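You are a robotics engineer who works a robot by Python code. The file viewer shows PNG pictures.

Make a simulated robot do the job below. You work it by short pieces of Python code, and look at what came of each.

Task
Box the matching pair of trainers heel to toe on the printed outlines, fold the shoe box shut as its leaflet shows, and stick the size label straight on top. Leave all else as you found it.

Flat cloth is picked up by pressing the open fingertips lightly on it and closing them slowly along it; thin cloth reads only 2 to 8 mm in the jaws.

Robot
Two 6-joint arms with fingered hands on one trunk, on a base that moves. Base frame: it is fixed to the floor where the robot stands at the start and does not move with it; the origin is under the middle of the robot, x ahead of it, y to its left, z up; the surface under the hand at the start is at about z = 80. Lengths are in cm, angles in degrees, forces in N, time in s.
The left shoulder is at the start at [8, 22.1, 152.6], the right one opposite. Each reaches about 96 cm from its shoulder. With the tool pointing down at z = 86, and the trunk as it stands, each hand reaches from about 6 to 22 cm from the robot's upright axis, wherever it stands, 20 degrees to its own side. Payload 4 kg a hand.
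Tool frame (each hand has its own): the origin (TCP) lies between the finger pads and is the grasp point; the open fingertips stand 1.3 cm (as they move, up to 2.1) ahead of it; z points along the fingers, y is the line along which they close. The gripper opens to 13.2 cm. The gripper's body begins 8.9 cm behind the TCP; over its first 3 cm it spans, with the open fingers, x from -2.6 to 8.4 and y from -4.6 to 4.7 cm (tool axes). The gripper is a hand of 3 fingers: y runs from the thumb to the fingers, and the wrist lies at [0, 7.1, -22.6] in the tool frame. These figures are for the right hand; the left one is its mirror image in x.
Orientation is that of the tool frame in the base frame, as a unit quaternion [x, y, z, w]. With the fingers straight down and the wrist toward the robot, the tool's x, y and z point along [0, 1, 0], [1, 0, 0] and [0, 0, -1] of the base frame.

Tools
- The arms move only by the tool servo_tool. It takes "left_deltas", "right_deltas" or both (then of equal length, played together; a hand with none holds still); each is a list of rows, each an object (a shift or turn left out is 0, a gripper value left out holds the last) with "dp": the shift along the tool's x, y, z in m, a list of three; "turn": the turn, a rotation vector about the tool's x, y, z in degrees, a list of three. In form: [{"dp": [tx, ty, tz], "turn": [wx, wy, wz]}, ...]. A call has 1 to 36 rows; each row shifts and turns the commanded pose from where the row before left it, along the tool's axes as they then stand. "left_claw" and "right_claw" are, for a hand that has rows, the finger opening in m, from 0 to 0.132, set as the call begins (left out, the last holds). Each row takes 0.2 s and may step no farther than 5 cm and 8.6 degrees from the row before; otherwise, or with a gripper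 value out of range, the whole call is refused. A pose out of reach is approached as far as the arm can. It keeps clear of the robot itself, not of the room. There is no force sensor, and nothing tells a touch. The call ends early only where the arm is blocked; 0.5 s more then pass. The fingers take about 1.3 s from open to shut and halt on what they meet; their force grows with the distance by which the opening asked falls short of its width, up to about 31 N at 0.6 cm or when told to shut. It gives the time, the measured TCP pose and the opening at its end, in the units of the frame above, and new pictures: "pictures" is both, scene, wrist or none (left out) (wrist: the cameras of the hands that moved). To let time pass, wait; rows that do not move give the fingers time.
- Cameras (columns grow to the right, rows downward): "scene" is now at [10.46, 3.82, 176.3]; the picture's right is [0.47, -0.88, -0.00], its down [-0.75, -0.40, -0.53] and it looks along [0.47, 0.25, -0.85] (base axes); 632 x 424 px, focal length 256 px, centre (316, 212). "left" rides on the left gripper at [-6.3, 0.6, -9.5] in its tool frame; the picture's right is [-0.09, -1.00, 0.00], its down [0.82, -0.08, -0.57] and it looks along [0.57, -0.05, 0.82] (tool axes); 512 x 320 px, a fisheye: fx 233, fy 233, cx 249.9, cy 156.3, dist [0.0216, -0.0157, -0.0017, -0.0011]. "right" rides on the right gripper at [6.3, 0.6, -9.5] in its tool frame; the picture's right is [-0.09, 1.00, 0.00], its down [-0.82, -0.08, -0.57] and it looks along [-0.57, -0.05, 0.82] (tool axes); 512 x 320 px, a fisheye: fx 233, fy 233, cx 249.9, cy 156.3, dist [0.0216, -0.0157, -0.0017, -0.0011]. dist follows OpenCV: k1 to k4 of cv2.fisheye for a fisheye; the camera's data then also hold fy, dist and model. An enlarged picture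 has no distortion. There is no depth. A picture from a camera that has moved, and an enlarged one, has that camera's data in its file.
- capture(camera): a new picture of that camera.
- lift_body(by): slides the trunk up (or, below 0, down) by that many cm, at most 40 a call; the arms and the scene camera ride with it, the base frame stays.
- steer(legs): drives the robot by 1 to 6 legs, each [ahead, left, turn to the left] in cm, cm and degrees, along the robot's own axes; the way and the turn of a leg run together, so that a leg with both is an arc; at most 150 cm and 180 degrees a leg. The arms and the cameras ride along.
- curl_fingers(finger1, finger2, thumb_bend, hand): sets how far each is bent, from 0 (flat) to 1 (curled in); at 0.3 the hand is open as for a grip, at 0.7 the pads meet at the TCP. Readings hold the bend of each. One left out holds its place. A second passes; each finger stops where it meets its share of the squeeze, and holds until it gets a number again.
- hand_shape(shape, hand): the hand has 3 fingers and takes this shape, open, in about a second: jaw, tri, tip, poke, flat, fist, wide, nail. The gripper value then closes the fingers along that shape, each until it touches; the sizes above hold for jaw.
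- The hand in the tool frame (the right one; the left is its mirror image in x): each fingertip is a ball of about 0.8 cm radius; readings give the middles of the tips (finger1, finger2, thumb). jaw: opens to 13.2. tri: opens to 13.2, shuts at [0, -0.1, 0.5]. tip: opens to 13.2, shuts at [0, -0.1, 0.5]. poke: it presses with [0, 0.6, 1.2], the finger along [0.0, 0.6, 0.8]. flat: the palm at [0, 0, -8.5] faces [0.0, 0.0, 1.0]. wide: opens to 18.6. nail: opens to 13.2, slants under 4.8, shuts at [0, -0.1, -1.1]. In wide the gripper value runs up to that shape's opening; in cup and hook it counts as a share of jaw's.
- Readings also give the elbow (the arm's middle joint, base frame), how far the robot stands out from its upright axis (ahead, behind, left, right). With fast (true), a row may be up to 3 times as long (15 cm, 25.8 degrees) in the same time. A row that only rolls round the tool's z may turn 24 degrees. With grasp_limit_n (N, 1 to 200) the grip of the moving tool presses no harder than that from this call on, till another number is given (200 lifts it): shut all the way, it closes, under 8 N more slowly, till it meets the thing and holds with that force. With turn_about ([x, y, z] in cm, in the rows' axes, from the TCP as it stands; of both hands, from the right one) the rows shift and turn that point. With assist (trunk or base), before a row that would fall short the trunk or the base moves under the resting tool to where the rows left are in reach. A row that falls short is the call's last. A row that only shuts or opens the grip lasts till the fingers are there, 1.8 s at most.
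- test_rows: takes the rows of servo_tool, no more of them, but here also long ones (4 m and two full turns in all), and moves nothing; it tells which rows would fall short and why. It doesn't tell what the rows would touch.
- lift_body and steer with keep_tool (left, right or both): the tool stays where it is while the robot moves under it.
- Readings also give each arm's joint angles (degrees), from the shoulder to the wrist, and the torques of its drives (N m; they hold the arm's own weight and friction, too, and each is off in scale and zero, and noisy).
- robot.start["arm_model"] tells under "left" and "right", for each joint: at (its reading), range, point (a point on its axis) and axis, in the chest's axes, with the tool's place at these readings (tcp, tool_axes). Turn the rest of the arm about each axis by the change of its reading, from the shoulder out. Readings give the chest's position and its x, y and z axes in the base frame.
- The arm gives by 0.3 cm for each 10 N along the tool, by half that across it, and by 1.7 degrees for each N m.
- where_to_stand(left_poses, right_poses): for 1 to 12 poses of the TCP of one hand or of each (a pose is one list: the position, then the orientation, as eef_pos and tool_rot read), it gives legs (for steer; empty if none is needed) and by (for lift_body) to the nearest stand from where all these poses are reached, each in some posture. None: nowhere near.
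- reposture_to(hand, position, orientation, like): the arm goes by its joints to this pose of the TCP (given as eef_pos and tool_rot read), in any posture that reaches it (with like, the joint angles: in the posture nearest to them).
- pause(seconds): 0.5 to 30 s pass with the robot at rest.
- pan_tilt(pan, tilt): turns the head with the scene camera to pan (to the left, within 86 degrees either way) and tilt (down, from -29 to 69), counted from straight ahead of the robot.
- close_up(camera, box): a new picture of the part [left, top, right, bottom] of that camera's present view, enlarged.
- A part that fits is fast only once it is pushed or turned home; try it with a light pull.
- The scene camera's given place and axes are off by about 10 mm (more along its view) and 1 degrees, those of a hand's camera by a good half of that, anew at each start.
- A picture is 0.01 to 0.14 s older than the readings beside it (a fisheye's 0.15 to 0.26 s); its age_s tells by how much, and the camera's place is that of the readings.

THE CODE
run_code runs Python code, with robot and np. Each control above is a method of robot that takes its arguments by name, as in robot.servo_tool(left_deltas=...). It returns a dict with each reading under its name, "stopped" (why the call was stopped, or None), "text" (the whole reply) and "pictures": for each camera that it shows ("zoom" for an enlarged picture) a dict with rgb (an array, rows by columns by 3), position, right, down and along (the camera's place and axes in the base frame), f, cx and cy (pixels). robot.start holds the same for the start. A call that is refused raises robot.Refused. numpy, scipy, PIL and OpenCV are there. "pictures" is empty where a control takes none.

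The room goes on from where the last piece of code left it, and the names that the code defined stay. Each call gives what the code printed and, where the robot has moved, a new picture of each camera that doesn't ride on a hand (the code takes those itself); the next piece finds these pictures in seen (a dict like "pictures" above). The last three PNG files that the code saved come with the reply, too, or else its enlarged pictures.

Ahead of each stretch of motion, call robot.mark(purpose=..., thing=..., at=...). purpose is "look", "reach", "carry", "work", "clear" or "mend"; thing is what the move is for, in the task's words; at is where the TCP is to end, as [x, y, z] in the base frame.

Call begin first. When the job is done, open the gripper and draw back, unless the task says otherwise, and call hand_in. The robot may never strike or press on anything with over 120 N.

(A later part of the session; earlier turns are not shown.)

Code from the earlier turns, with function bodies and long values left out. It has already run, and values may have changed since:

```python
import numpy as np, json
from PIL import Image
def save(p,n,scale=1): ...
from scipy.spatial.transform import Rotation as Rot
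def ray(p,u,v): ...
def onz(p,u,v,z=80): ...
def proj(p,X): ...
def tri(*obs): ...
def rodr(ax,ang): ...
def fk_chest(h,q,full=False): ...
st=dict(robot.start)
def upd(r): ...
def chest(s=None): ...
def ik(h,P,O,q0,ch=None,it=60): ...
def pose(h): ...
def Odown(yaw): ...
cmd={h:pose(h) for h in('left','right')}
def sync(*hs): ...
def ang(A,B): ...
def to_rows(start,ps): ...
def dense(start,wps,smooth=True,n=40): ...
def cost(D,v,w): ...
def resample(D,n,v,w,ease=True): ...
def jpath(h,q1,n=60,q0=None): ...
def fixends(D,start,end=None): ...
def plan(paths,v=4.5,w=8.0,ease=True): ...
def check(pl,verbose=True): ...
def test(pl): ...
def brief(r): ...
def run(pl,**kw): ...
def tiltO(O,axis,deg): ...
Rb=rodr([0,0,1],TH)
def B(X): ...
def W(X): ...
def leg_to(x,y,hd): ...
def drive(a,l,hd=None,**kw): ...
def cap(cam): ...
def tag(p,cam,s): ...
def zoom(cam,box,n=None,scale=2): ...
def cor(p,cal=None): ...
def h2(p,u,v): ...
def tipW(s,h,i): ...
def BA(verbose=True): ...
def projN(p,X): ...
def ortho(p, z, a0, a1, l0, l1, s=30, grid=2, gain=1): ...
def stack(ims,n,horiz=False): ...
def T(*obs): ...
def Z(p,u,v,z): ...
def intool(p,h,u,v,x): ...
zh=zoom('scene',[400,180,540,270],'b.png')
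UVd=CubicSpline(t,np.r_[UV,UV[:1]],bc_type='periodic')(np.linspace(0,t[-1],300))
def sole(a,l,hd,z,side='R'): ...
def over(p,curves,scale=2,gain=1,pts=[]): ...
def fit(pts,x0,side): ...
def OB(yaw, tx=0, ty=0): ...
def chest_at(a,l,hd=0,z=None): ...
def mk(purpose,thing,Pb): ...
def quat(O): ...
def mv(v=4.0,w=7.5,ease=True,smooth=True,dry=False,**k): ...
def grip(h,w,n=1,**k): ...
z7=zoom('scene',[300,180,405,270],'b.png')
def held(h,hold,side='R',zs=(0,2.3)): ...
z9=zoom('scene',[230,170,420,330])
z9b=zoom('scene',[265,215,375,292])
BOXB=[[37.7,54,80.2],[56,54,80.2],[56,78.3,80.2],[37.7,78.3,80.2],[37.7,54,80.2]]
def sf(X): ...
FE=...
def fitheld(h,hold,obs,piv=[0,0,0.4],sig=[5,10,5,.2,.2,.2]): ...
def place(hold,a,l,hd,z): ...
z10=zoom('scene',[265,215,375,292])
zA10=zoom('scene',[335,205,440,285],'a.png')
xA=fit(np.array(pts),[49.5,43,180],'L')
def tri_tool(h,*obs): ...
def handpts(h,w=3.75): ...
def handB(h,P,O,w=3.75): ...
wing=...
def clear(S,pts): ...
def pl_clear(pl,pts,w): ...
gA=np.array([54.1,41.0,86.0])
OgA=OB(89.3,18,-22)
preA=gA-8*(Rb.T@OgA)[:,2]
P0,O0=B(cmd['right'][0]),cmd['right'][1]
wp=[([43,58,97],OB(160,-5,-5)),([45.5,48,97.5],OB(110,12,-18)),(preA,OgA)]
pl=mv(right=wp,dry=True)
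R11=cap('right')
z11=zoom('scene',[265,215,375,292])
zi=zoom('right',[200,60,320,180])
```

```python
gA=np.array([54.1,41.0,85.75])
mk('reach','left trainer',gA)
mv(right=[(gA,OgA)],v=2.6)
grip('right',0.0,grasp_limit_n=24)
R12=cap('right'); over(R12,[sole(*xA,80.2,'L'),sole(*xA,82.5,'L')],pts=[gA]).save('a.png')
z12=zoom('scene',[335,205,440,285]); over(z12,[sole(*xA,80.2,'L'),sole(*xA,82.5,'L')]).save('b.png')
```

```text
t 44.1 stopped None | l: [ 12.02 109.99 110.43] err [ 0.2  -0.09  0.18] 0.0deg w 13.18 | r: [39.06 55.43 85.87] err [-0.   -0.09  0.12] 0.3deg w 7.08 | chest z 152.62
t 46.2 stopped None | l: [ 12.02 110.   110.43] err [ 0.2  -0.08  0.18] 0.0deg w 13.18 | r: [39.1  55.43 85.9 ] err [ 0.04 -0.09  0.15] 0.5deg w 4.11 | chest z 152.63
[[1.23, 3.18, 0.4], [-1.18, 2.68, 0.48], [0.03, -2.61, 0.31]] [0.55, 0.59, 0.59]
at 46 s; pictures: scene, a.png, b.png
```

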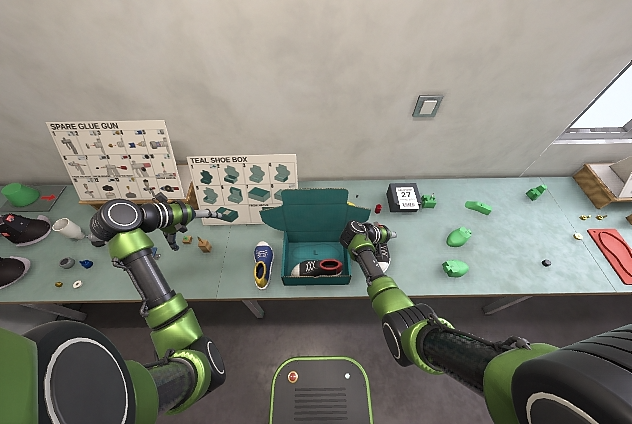

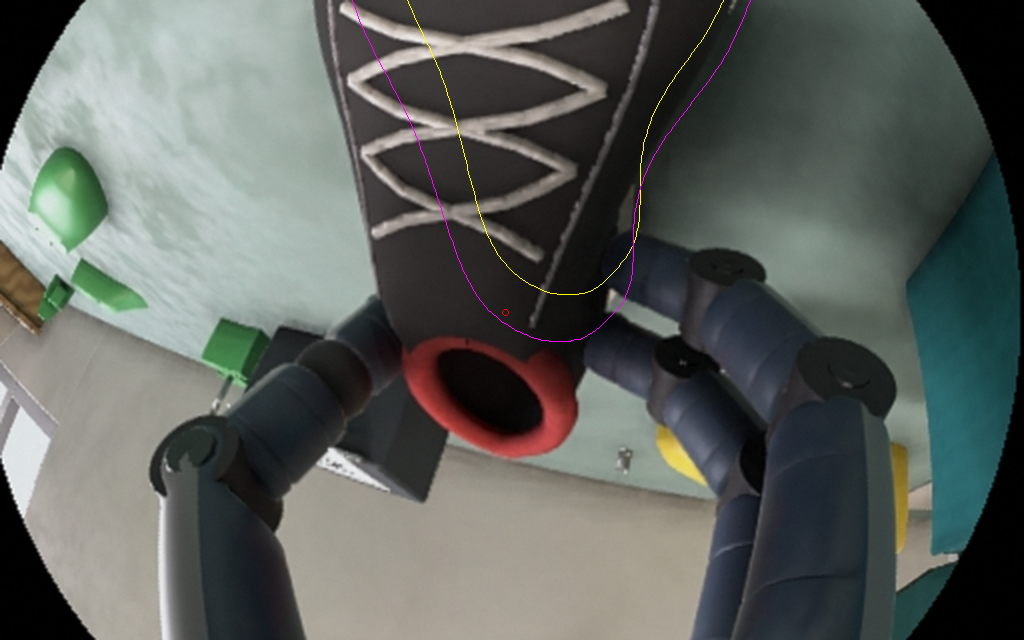

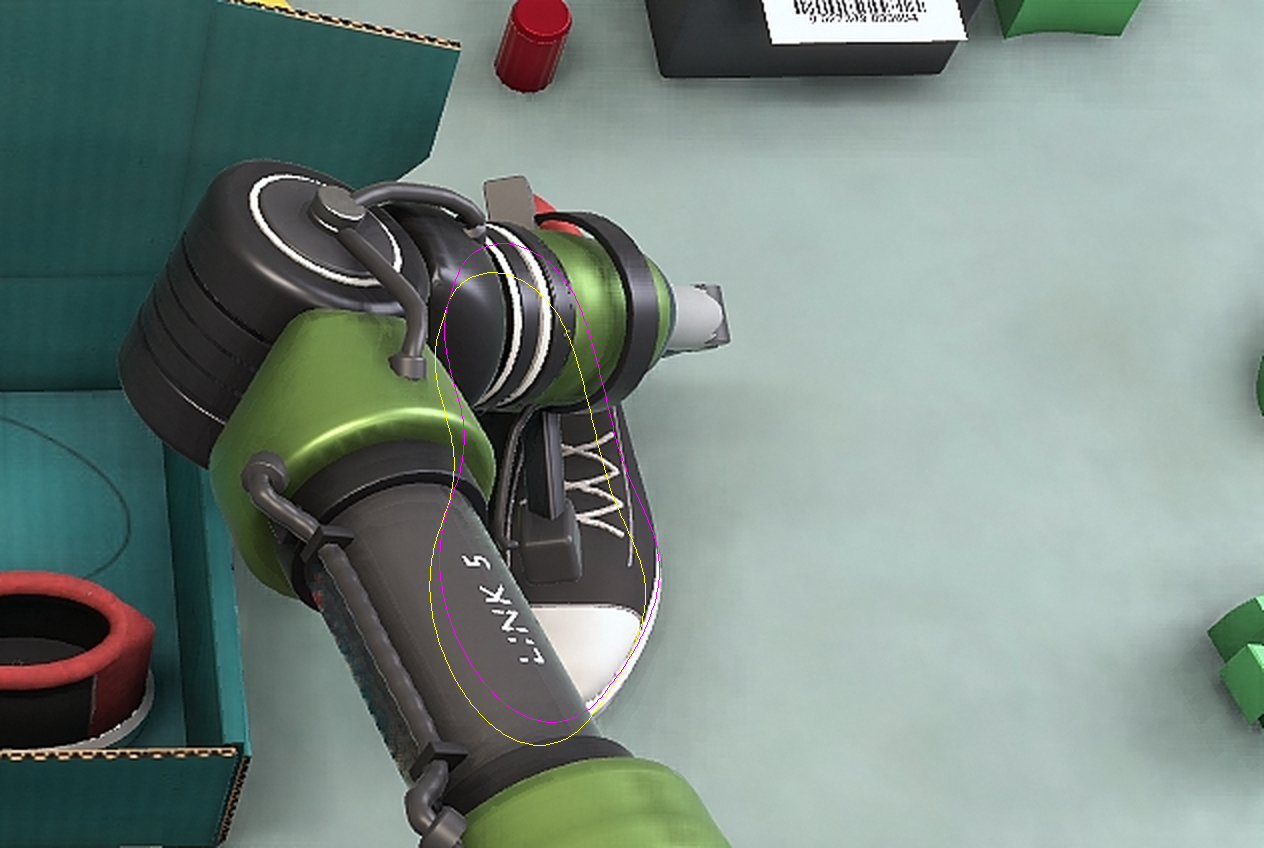

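```python
xA2=np.array([50.95,41.05,179.3])
Pg,Og=pose('right'); holdA=(Og.T@(W([xA2[0],xA2[1],80.2])-Pg), Og.T@Rb@rodr([0,0,1],xA2[2]))
Pp,Op=place(holdA,50.65,66.1,-90,80.55); print(Pp)
def shoepts(P,O,hold,side):
    uv=UVd[::6]*[1,1 if side=='R' else -1]; X=np.r_[np.c_[uv,np.full(len(uv),-0.8)],np.c_[uv,np.full(len(uv),2.5)],[[-9.5,0,7.5]]]
    return np.c_[(P+(hold[0]+X@hold[1].T)@O.T)@Rb,np.zeros(len(X))]
rim=np.array([[a,l,z] for z in(89.7,87,84) for a in np.arange(37.7,56,.5) for l in(54,55,77.4,78.3)]+[[a,l,z] for z in(89.7,87,84) for a in(37.7,38,55.7) for l in np.arange(54,78.5,.5)])
wp=[([52.3,40.8,90.5],OgA),([47,42.5,96.5],OB(100,18,-22)),([45.5,53,99],OB(140,18,-22)),([48,65.5,98.5],OB(175,18,-22)),(Pp+[-0.8,0,10.8],Op)]
pl=mv(right=wp,dry=True,v=4.2)
print([ (clear(handB('right',B(P),O,4.1),wing)[0],clear(shoepts(P,O,holdA,'L'),wing)[0],clear(shoepts(P,O,holdA,'L'),rim)[0]) for P,O in pl['right']])
```

```text
[50.76 69.26 86.25]
right rows 16 ik err 0.01 margin 30.4 max dq 12.5 q end [ -27.    0.    0.   95.  -13.  -36. -142.]
every row is in reach
right fingertips at the last pose, as now bent (base frame): [[24.2, 79.4, 95.3], [23.7, 81.6, 96.3], [28.9, 82.0, 97.6]]
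[(1.7, 9.86, 9.06), (3.58, 7.17, 9.06), (5.57, 4.35, 8.83), (7.54, 3.81, 8.13), (8.67, 3.94, 6.88), (8.94, 4.15, 4.99), (8.15, 4.52, 3.09), (7.68, 4.81, 2.61), (7.25, 4.96, 2.77), (6.81, 5.15, 2.78), (6.25, 5.28, 2.74), (5.57, 5.32, 2.67), (4.66, 5.19, 2.54), (3.6, 4.79, 2.36), (1.99, 2.85, 1.6), (1.01, 1.72, 1.56)]
at 46 s; pictures: scene
```

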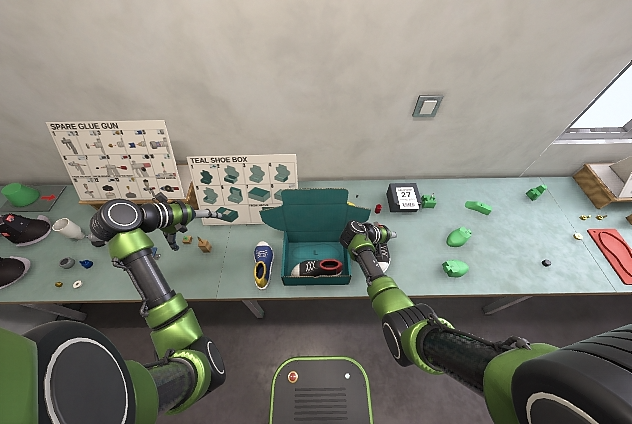

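```python
mk('carry','left trainer onto the L outline',Pp)
run(pl)
R13=cap('right'); over(R13,held('right',holdA,'L')).save('a.png')
z13=zoom('scene',[265,200,375,277]); over(z13,held('right',holdA,'L')+[BOXB],gain=1.2).save('b.png')
zl13=zoom('left',[290,110,450,270]); over(zl13,held('right',holdA,'L')+[BOXB],gain=1.2).save('c.png')
```

```text
t 50.0 stopped None | l: [ 12.02 110.02 110.42] err [ 0.2  -0.06  0.17] 0.0deg w 13.18 | r: [26.49 80.87 97.14] err [-0.02 -0.31  0.09] 0.2deg w 4.02 | chest z 152.62
at 50 s; pictures: scene, a.png, b.png, c.png
```

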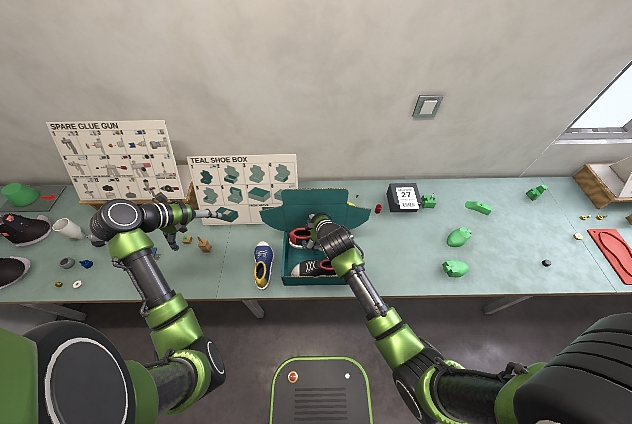

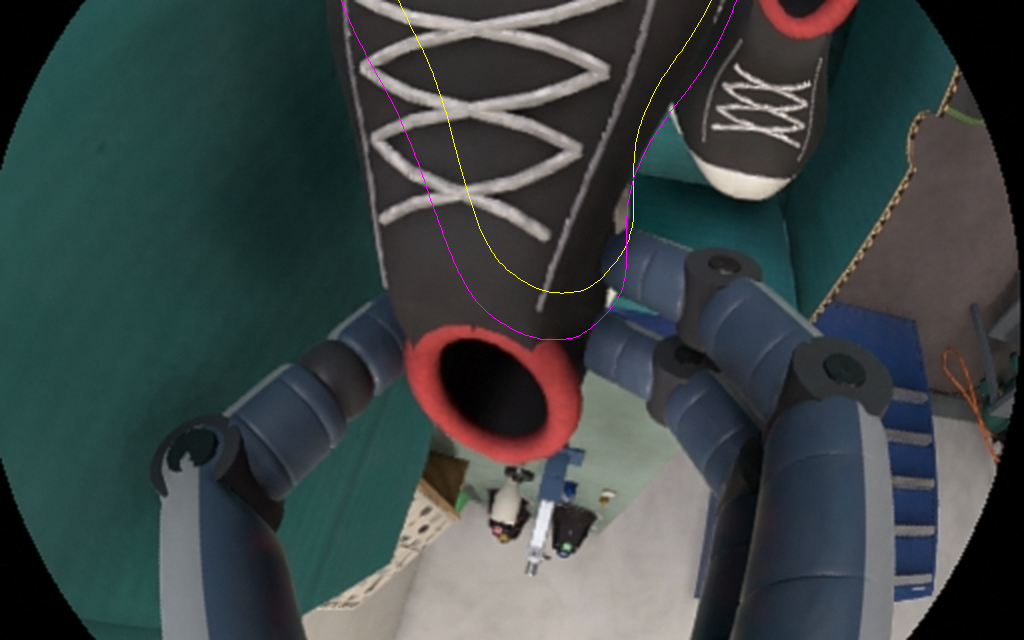

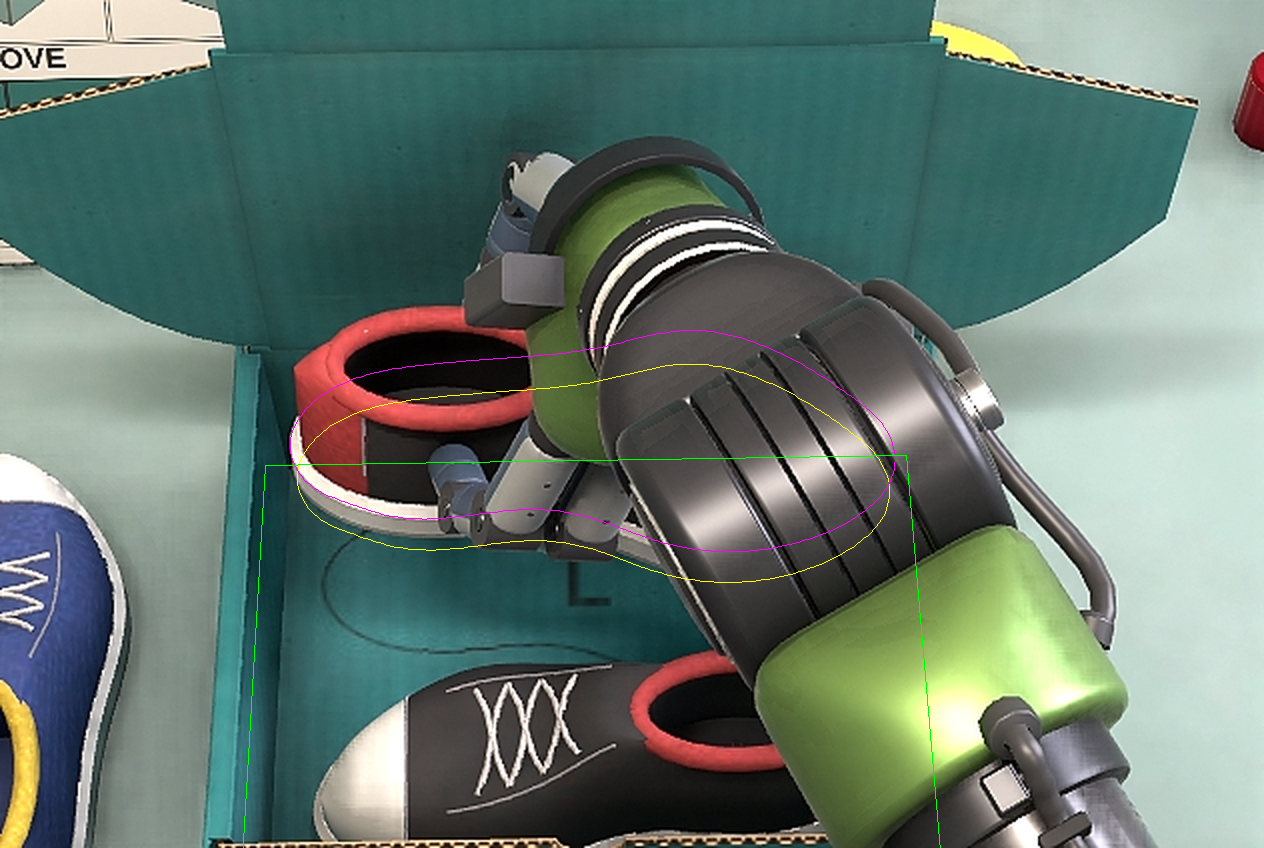

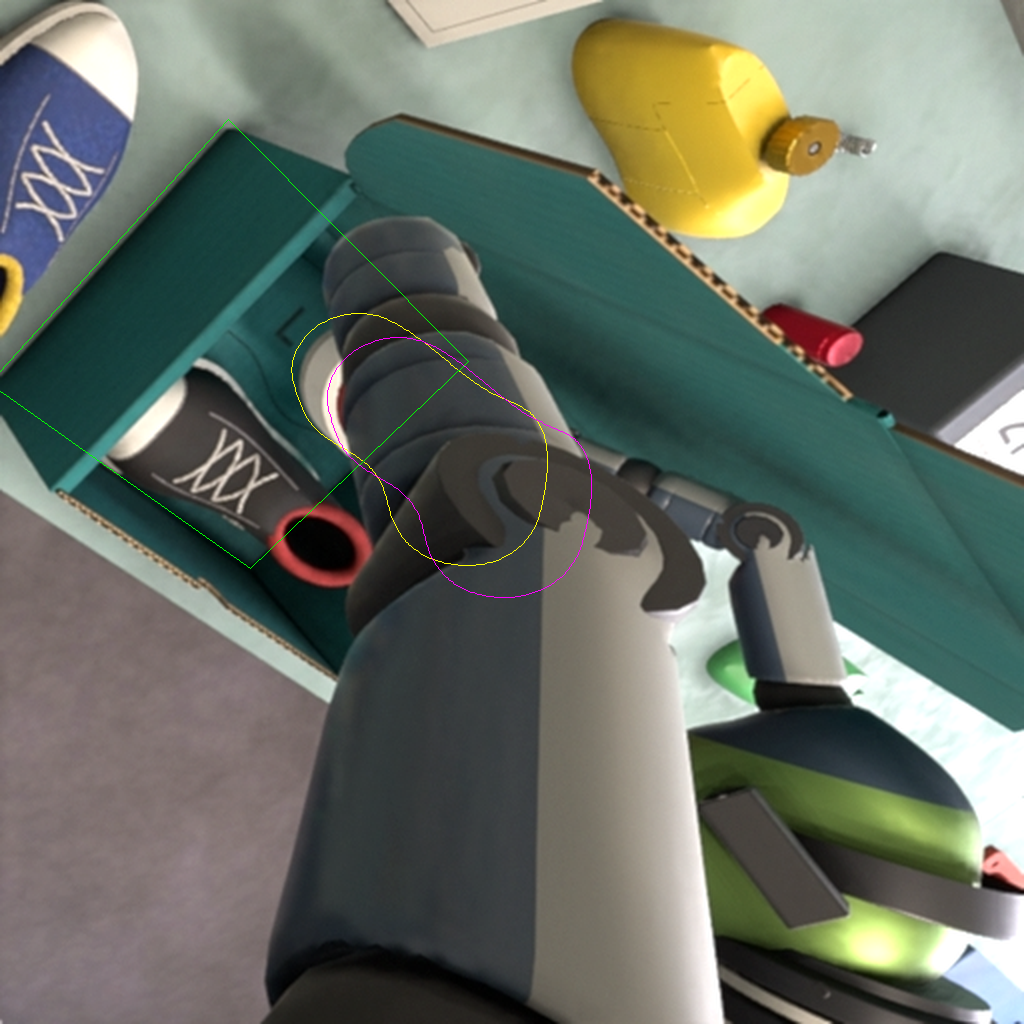

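```python
RAs=rodr([0,0,1],xA2[2]); oA=np.array([xA2[0],xA2[1],80.2])
def sfA(X): return RAs.T@(np.array(X)-oA)
obs=[]
for s,a,b,c in(((612,434),(441,123),(378,233),(385,219)),((537,436),(520,126),(540,257),(546,236)),((523,504),(547,49),(605,92),(608,72)),((624,504),(434,48),(349,79),(361,68))):
    X,e=T(h2(zA10,*s),h2(R11,*a),h2(R12,*b)); print(X,e); 
    o,d=ray(cor(R12),b[0]/2,b[1]/2); Xw=o+d*((W(X)-o)@d)
    obs.append((sfA(B(Xw)),h2(R13,*c)))
X,e=T(h2(zA10,569,237),(zi,171,358)); print('dot',X,e)
obs.append((FE['dot']*[1,-1,1],h2(z13,365,331)))
obs.append((sf([65.16,-41.33,82.79])*[1,-1,1],h2(z13,368,493)))
obs.append((sf([65.81,-41.45,86.57])*[1,-1,1],h2(z13,365,423)))
holdA2=fitheld('right',holdA,obs)
Pp,Op=place(holdA2,50.7,66.1,-90,80.6); print(Pp); print(Rb.T@Op)
S=handB('right',Pp,Op,5.0); print('max a',(S[:,0]+S[:,3]).max()); print(S[[0,3,6,9,12,15,18,21,24,-2]])
over(z13,held('right',holdA2,'L')+[BOXB],gain=1.2).save('b.png')
```

```text
[50.19 39.48 87.06] [0.01, 0.02, 0.02]
[50.05 42.24 87.2 ] [0.05, 0.07, 0.06]
[47.6  43.01 86.66] [0.09, 0.06, 0.03]
[47.88 39.22 86.04] [0.04, 0.04, 0.04]
dot [58.05 39.93 87.71] [0.0, 0.0]
[ 2.37 -3.3   1.35 -0.09 -0.05  0.09] 1.3507538259142127
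[50.76 69.17 86.36]
[[ 0.12 -0.96  0.25]
 [-0.95 -0.04  0.32]
 [-0.3  -0.27 -0.91]]
max a 55.687640413156494
[[47.82 68.05 84.7   0.8 ]
 [46.1  67.36 86.21  0.78]
 [44.78 66.3  89.04  0.95]
 [47.53 70.33 85.42  0.8 ]
 [45.81 69.63 86.93  0.78]
 [44.49 68.57 89.76  0.95]
 [54.01 69.42 86.88  0.8 ]
 [54.52 68.78 89.09  0.78]
 [54.77 67.87 92.07  0.92]
 [48.52 59.6  93.33  2.  ]]
at 50 s; pictures: b.png
```

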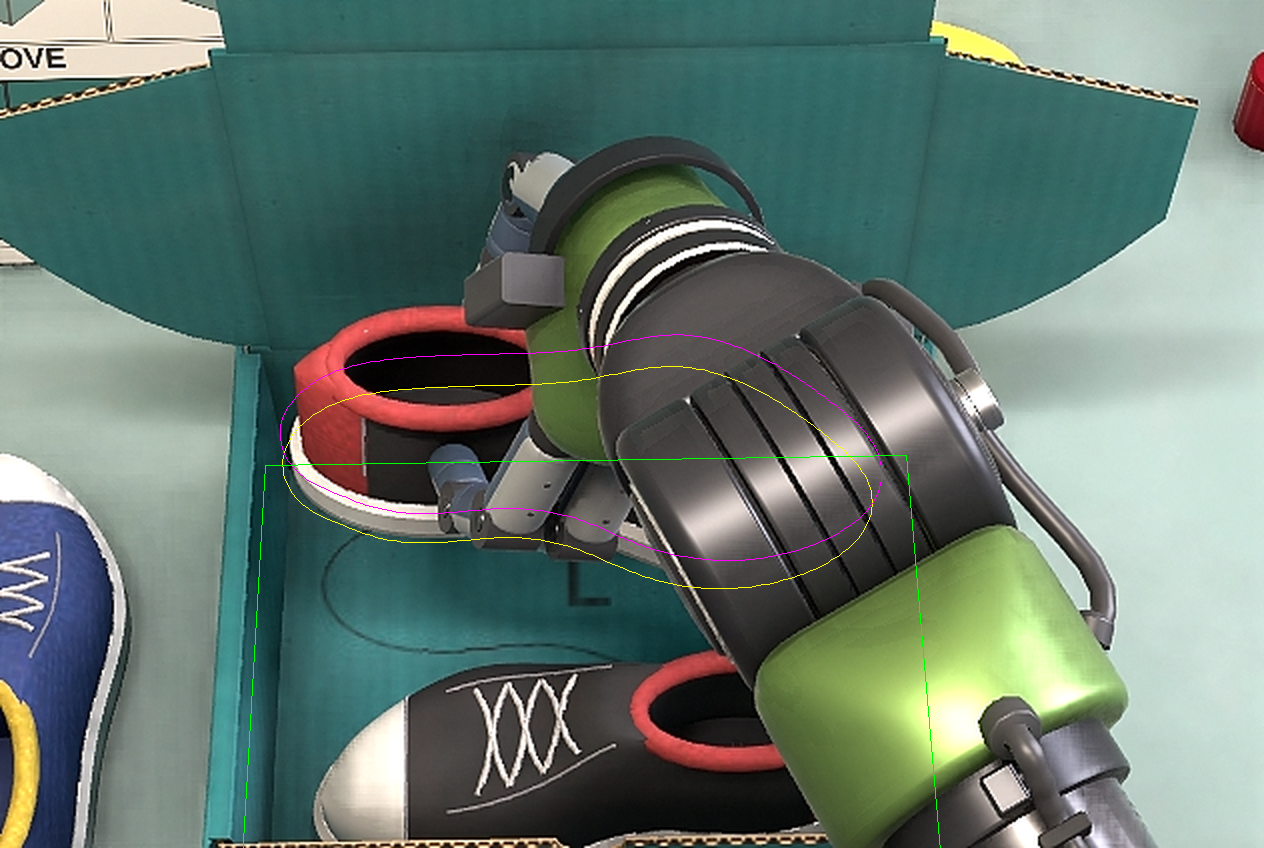

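```python
Pp=Pp+[0,0.1,-0.1]
mk('carry','left trainer onto the L outline',Pp)
mv(right=[(Pp+[-0.35,0.1,7],Op),(Pp+[-0.15,0,2],Op),(Pp,Op)],v=2.0)
R14=cap('right'); over(R14,[sole(42.55,66.1,90,80.5),sole(50.95,66.1,-90,80.5,'L')],gain=1.3).save('a.png')
z14=zoom('scene',[265,215,375,292]); over(z14,[sole(50.95,66.1,-90,80.5,'L'),sole(50.95,66.1,-90,82.8,'L'),BOXB],gain=1.3).save('b.png')
zl14=zoom('left',[280,100,420,240]); over(zl14,[sole(50.95,66.1,-90,80.5,'L'),sole(50.95,66.1,-90,82.8,'L'),BOXB],gain=1.4).save('c.png')
```

```text
t 51.9 stopped None | l: [ 12.03 110.01 110.41] err [ 0.21 -0.07  0.16] 0.0deg w 13.18 | r: [27.3  81.33 86.28] err [ 0.02 -0.1   0.02] 0.1deg w 3.96 | chest z 152.63
at 52 s; pictures: scene, a.png, b.png, c.png
```

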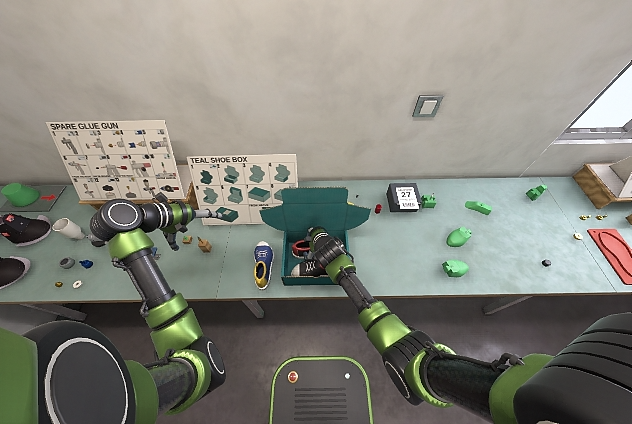

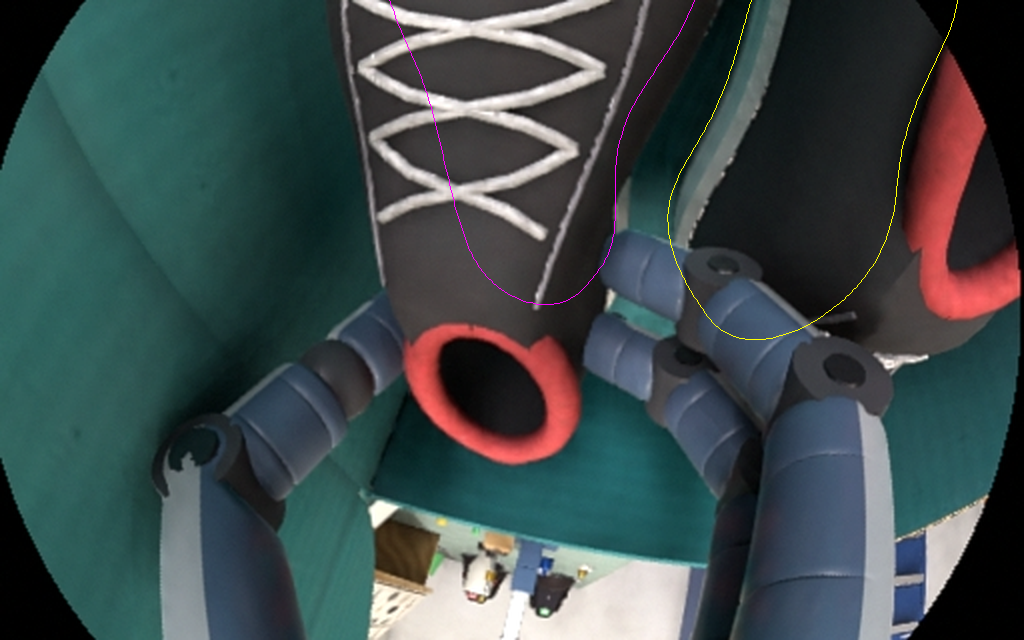

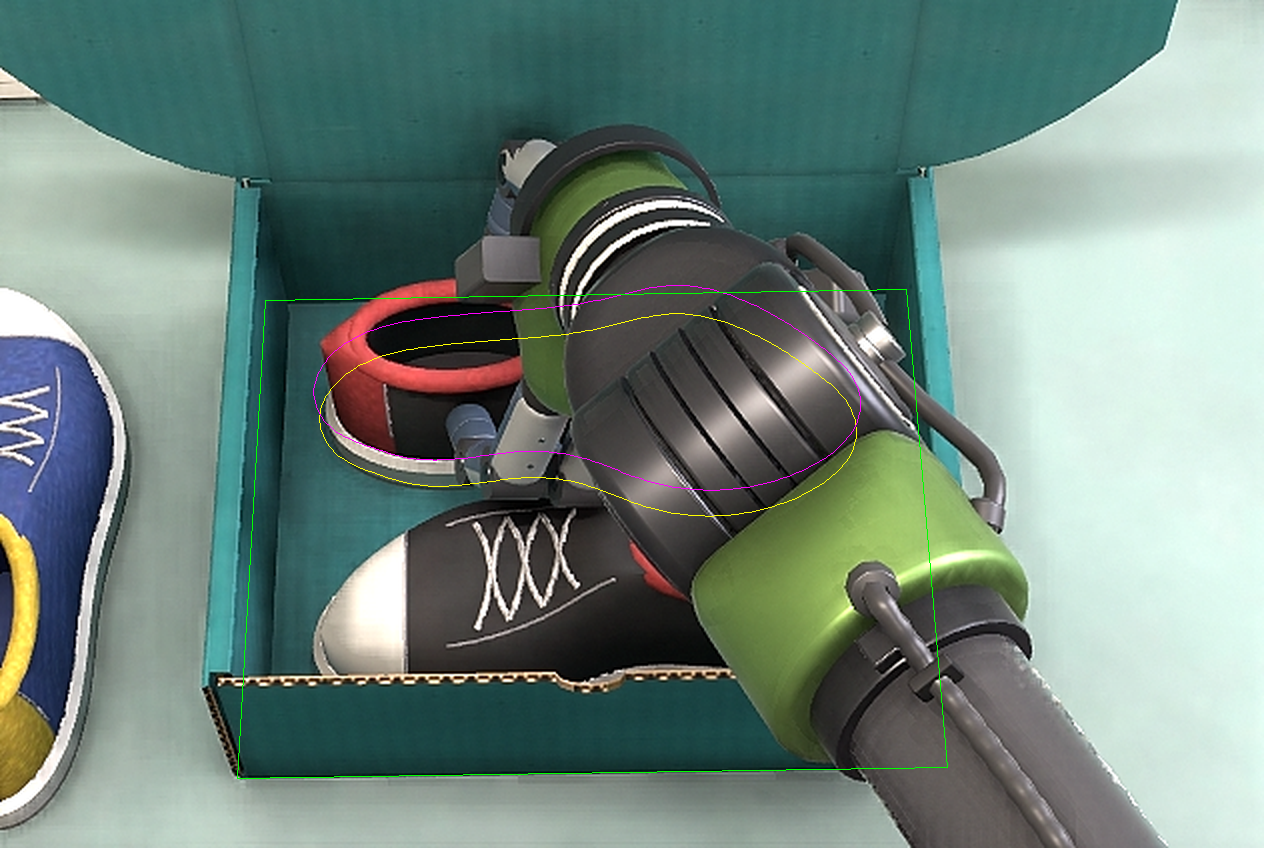

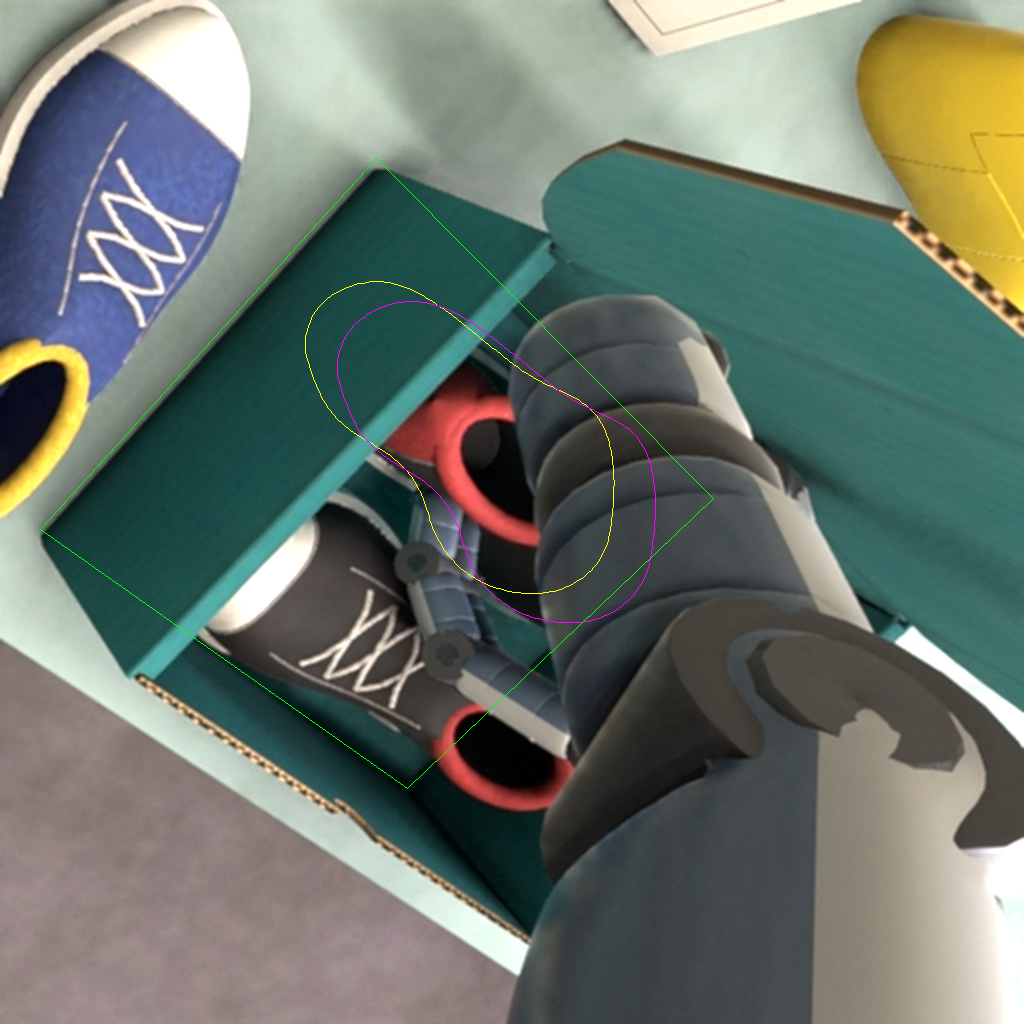

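```python
P0,O0=B(cmd['right'][0]),cmd['right'][1]
mk('clear','left trainer',[47.5,67,104])
grip('right',0.052)
pl=mv(right=[(P0+[-0.15,-0.2,2],O0),(P0+[-0.5,-0.6,5.5],O0),([47.5,67,104],OB(180,8,-6))],dry=True,v=3.2)
print([clear(handB('right',B(P),O,5.2),wing)[0] for P,O in pl['right']])
run(pl)
R15=cap('right'); over(R15,[sole(42.55,66.1,90,80.5),sole(50.95,66.1,-90,80.5,'L')],gain=1.3).save('a.png')
z15=zoom('scene',[250,178,390,292]); over(z15,[sole(50.95,66.1,-90,80.5,'L'),sole(42.55,66.1,90,80.5),BOXB],gain=1.3).save('b.png')
zl15=zoom('left',[280,80,512,290]); over(zl15,[BOXB],gain=1.4).save('c.png')
```

```text
t 53.5 stopped None | l: [ 12.03 110.03 110.41] err [ 0.21 -0.05  0.16] 0.0deg w 13.18 | r: [27.29 81.34 86.27] err [ 0.01 -0.09  0.01] 0.1deg w 5.78 | chest z 152.62
[[1.17, 3.87, 0.48], [-1.18, 3.43, 0.46], [-0.04, -3.84, 0.41]] [0.51, 0.54, 0.52]
right rows 7 ik err 0.0 margin 25.6 max dq 9.0 q end [ -32.    6.    0.  106.  -20.  -68. -146.]
every row is in reach
right fingertips at the last pose, as now bent (base frame): [[21.6, 76.0, 102.9], [21.3, 78.4, 103.2], [28.5, 79.4, 104.2]]
[0.06, 0.34, 0.6, 0.99, 1.51, 2.14, 2.51]
t 55.5 stopped None | l: [ 12.04 110.04 110.4 ] err [ 0.22 -0.04  0.15] 0.0deg w 13.18 | r: [ 25.01  78.   104.04] err [ 0.15 -0.28  0.04] 0.1deg w 5.19 | chest z 152.62
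at 55 s; pictures: scene, a.png, b.png, c.png
```

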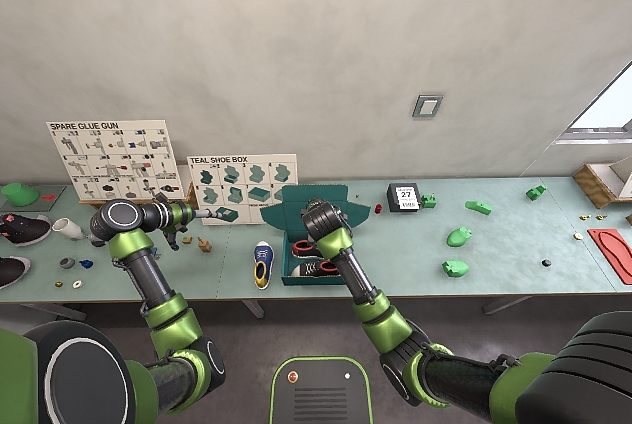

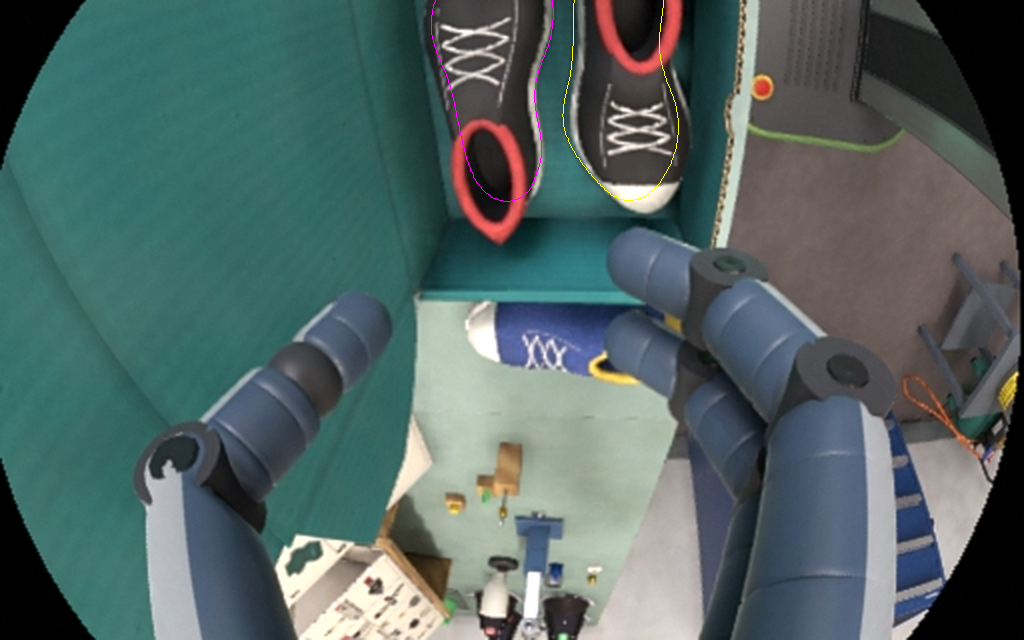

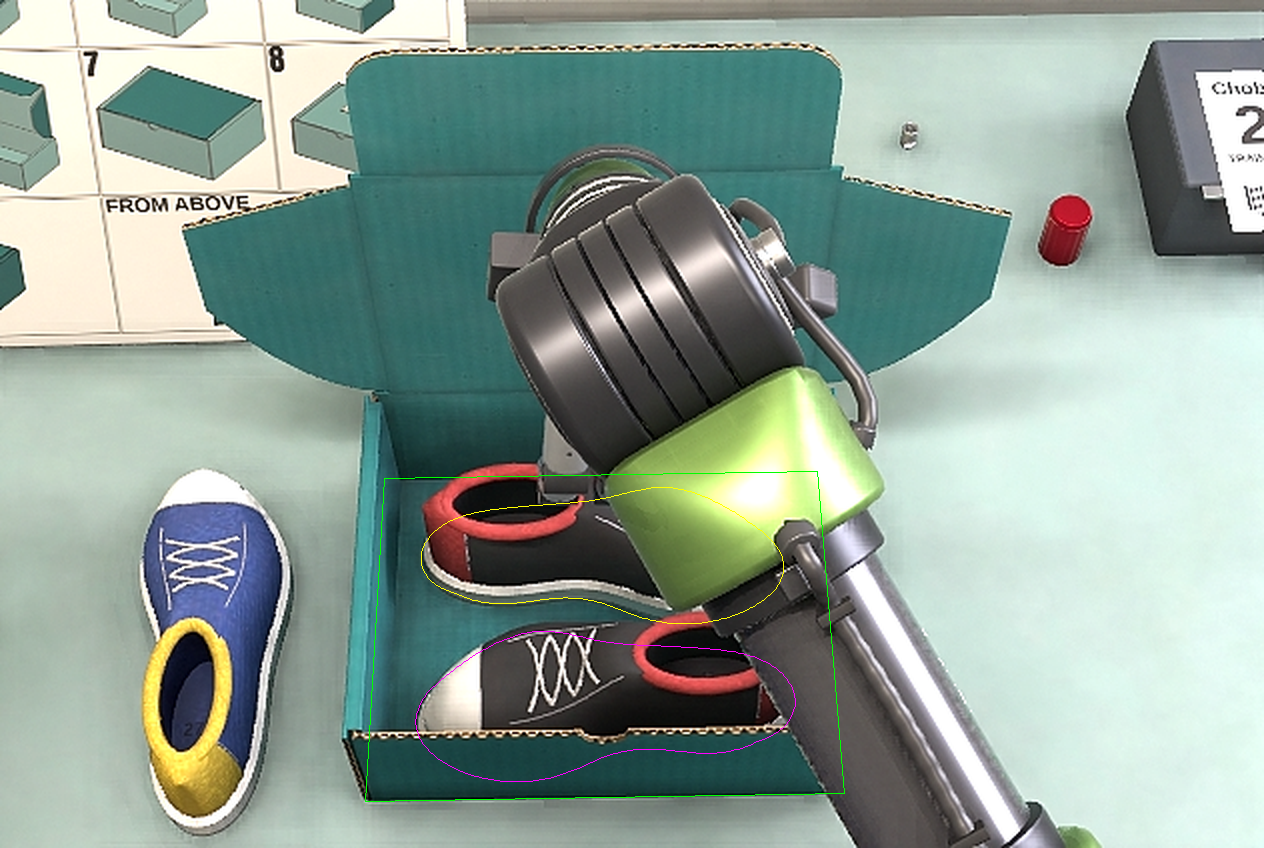

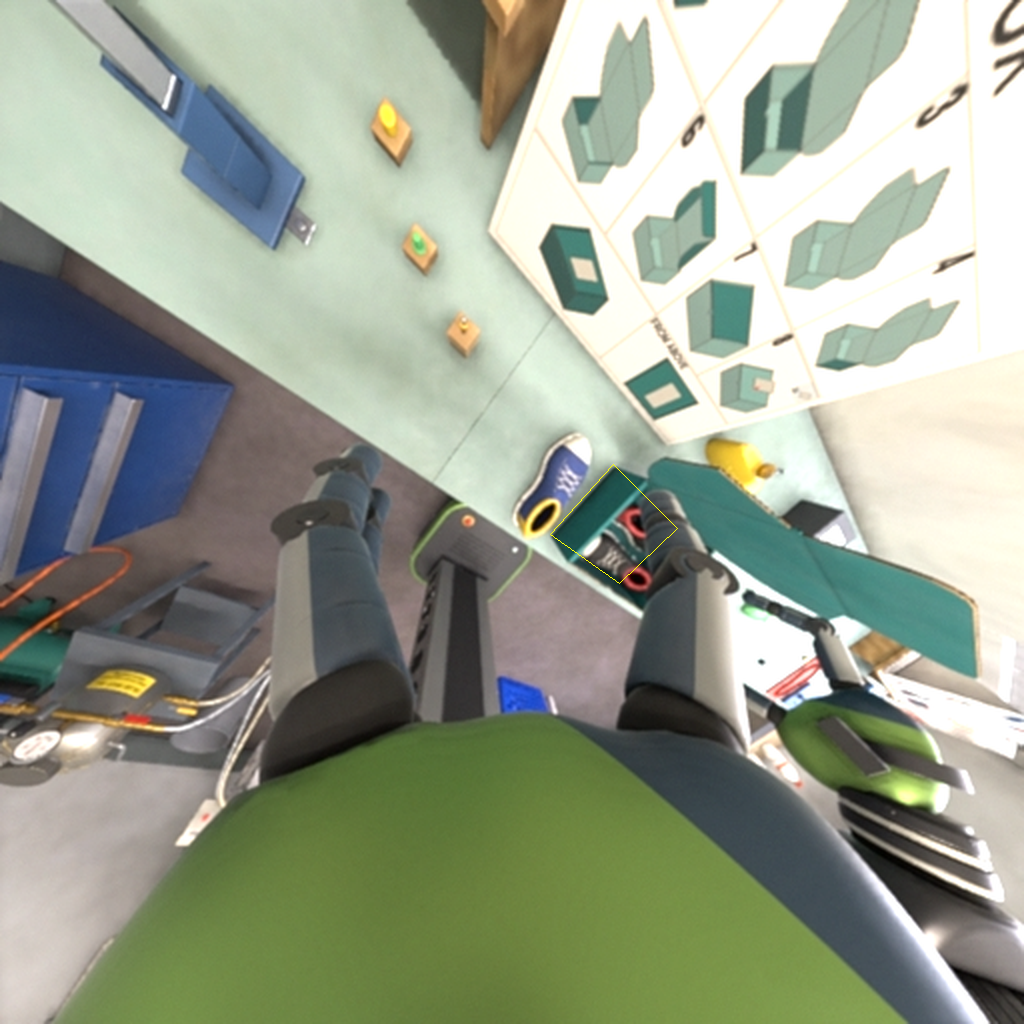

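```python
def ona(p,u,v,a):
    o,d=ray(cor(p),u,v); o=B(o); d=B(d); return o+d*(a-o[0])/d[0]
print('before, plane a=55.8')
for n,o in dict(hingeL=h2(z11,257,184),hingeL2=h2(z14,256,181),hingeR=h2(z14,915,171),notchL=h2(z13,210,51),notchR=h2(z13,946,38),creaseL=h2(z13,226,50),creaseR=h2(z13,932,39),wingRtop=h2(z13,1198,102),wingRlow=h2(z13,1166,217),wingRmid=h2(z13,1040,293),wingRm2=h2(z13,960,328),tuckL=h2(z9,440,99),tuckR=h2(z9,730,97),wingLtop=h2(z9,288,216),wingLlow=h2(z9,305,272),wcreaseL=h2(z13,262,346)).items(): print(n,ona(*o,55.8))
print('tri',T(h2(z9,288,216),h2(zl13,594,173)),T(h2(z9,305,272),h2(zl13,400,117)),T(h2(z13,210,51),h2(zl13,889,419)))
print('rim',T(h2(z14,207,676),h2(zl14,129,674)),T(h2(z14,234,181),h2(zl14,548,238)),T(h2(z14,238,777),h2(zl14,42,535)))
print('rim pts',[Z(z11,u/2,v/2,89.7) for u,v in((205,676),(229,676),(975,665),(948,665),(600,677))],[Z(z14,u/2,v/2,89.7) for u,v in((234,190),(259,190),(907,180),(932,180))])
```

```text
before, plane a=55.8
hingeL [55.8  77.57 89.46]
hingeL2 [55.8  77.59 89.66]
hingeR [55.8  54.48 89.57]
notchL [ 55.8   77.03 107.42]
notchR [ 55.8   55.07 107.43]
creaseL [ 55.8   76.55 107.45]
creaseR [ 55.8   55.48 107.4 ]
wingRtop [ 55.8   46.95 103.83]
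wingRlow [55.8  46.89 97.18]
wingRmid [55.8  50.45 92.42]
wingRm2 [55.8  52.96 90.12]
tuckL [ 55.8   74.14 115.57]
tuckR [ 55.8   57.59 115.33]
wingLtop [ 55.8   85.02 104.03]
wingLlow [55.8  85.15 97.25]
wcreaseL [55.8  77.39 89.69]
tri (array([ 55.81,  85.07, 103.82]), [0.12, 0.12]) (array([55.67, 85.11, 97.41]), [0.02, 0.02]) (array([ 55.61,  77.  , 107.59]), [0.05, 0.05])
rim (array([37.71, 78.27, 89.74]), [0.19, 0.19]) (array([55.7 , 78.36, 89.76]), [0.05, 0.05]) (array([37.64, 78.26, 80.49]), [0.02, 0.02])
rim pts [array([37.9 , 78.23, 89.7 ]), array([37.89, 77.48, 89.7 ]), array([37.84, 53.98, 89.7 ]), array([37.86, 54.83, 89.7 ]), array([37.65, 65.79, 89.7 ])] [array([55.43, 78.34, 89.7 ]), array([55.41, 77.46, 89.7 ]), array([55.37, 54.8 , 89.7 ]), array([55.36, 53.93, 89.7 ])]
at 55 s; pictures: none, as the robot has not moved
```

```python
HG=np.array([55.8,66.07,89.6]); LL=17.85; HW=10.98
def lidF(al):
    a=np.radians(al); e=np.array([-np.cos(a),0,np.sin(a)]); n=np.array([-np.sin(a),0,-np.cos(a)]); return e,n   # e along lid, n toward its inner side
def tuckP(al,ph,r,l=66.07,off=0):
    e,n=lidF(al); p=np.radians(ph); X=HG+LL*e+r*(np.cos(p)*e+np.sin(p)*n)+off*(np.sin(p)*e-np.cos(p)*n); X[1]=l; return X
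def wingP(al,th,sg,r,h,off=0):
    e,n=lidF(al); t=np.radians(th); y=np.array([0,sg,0.]); return HG+y*HW+h*e+r*(np.cos(t)*y+np.sin(t)*n)+off*(np.sin(t)*y-np.cos(t)*n)
WO=[(0,0),(2.1,0.5),(4.6,2.8),(8.15,7.6),(8.15,14.25),(0,17.7)]
def lidmodel(al,ph,tl,tr):
    e,n=lidF(al); y=np.array([0,1,0.])
    lid=[HG+HW*y,HG+HW*y+LL*e,HG-HW*y+LL*e,HG-HW*y,HG+HW*y]
    tk=[tuckP(al,ph,r,l) for r,l in((0,76.55),(6,76.55),(7.4,76),(8,74.5),(8,57.6),(7.4,56.1),(6,55.55),(0,55.55))]
    return [lid,tk,[wingP(al,tl,1,r,h) for r,h in WO],[wingP(al,tr,-1,r,h) for r,h in WO]]
for al in(90,92,94,96):
    print(al,[(proj(cor(z15),W(X))*2).round() for X in(lidmodel(al,0,0,0)[0][1],lidmodel(al,0,0,0)[0][2],tuckP(al,0,8,74.5))])
zl15b=zoom('left',[330,90,500,260]); 
over(zl15b,lidmodel(93.5,0,0,0),gain=1.3).save('a.png'); over(z15,lidmodel(93.5,0,0,0),gain=1.3).save('b.png')
def tuckpose(al,ph,r=6.0,l=66.07,lag=0):
    e,n=lidF(al); p=np.radians(ph-lag); d=np.cos(p)*e+np.sin(p)*n; m=np.cos(p)*n-np.sin(p)*e
    z=-d; y=m; O=np.array([np.cross(y,z),y,z]).T
    return tuckP(al,ph,r,l,off=0.1)-0.45*z, Rb@O
q=np.array(st['right_joint angles'])
for ph in range(0,131,10):
    P,O=tuckpose(93.5,ph); q,e=ik('right',W(P),O,q); print(ph,P,q.round(),round(e,2))
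```

```text
90 [array([346., 198.]), array([844., 189.]), array([385.,  82.])]
92 [array([347., 186.]), array([843., 178.]), array([386.,  65.])]
94 [array([348., 176.]), array([841., 167.]), array([387.,  49.])]
96 [array([349., 165.]), array([840., 157.]), array([389.,  33.])]
0 [ 57.38  66.07 113.85] [ -25.   31.    0.   89.  -15.  -87. -159.] 0.0
10 [ 56.26  66.07 113.84] [ -28.   24.    0.   99.  -20.  -81. -157.] 0.01
20 [ 55.15  66.07 113.63] [ -30.   17.    0.  106.  -26.  -72. -153.] 0.01
30 [ 54.1   66.07 113.23] [ -33.   10.    0.  110.  -35.  -62. -148.] 0.01
40 [ 53.13  66.07 112.66] [ -36.    4.    0.  111.  -47.  -52. -137.] 0.0
50 [ 52.28  66.07 111.93] [ -39.   -2.    0.  110.  -64.  -44. -121.] 0.0
60 [ 51.57  66.07 111.06] [-41.  -5.   0. 106. -88. -41. -99.] 0.0
70 [ 51.01  66.07 110.08] [ -43.   -7.    0.   99. -111.  -44.  -76.] 0.0
80 [ 50.64  66.07 109.02] [ -43.   -6.    0.   90. -130.  -53.  -58.] 0.0
90 [ 50.46  66.07 107.91] [ -43.   -3.    0.   78. -143.  -66.  -46.] 0.0
100 [ 50.47  66.07 106.79] [ -41.    3.    0.   62. -153.  -81.  -37.] 0.0
110 [ 50.68  66.07 105.68] [ -39.   13.    0.   38. -159. -101.  -30.] 0.0
120 [ 51.07  66.07 104.63] [ -36.   29.    0.    4. -163. -115.  -24.] 3.19
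130 [ 51.65  66.07 103.66] [ -34.   29.    0.    4. -164. -115.  -24.] 8.43
at 55 s; pictures: a.png, b.png
```

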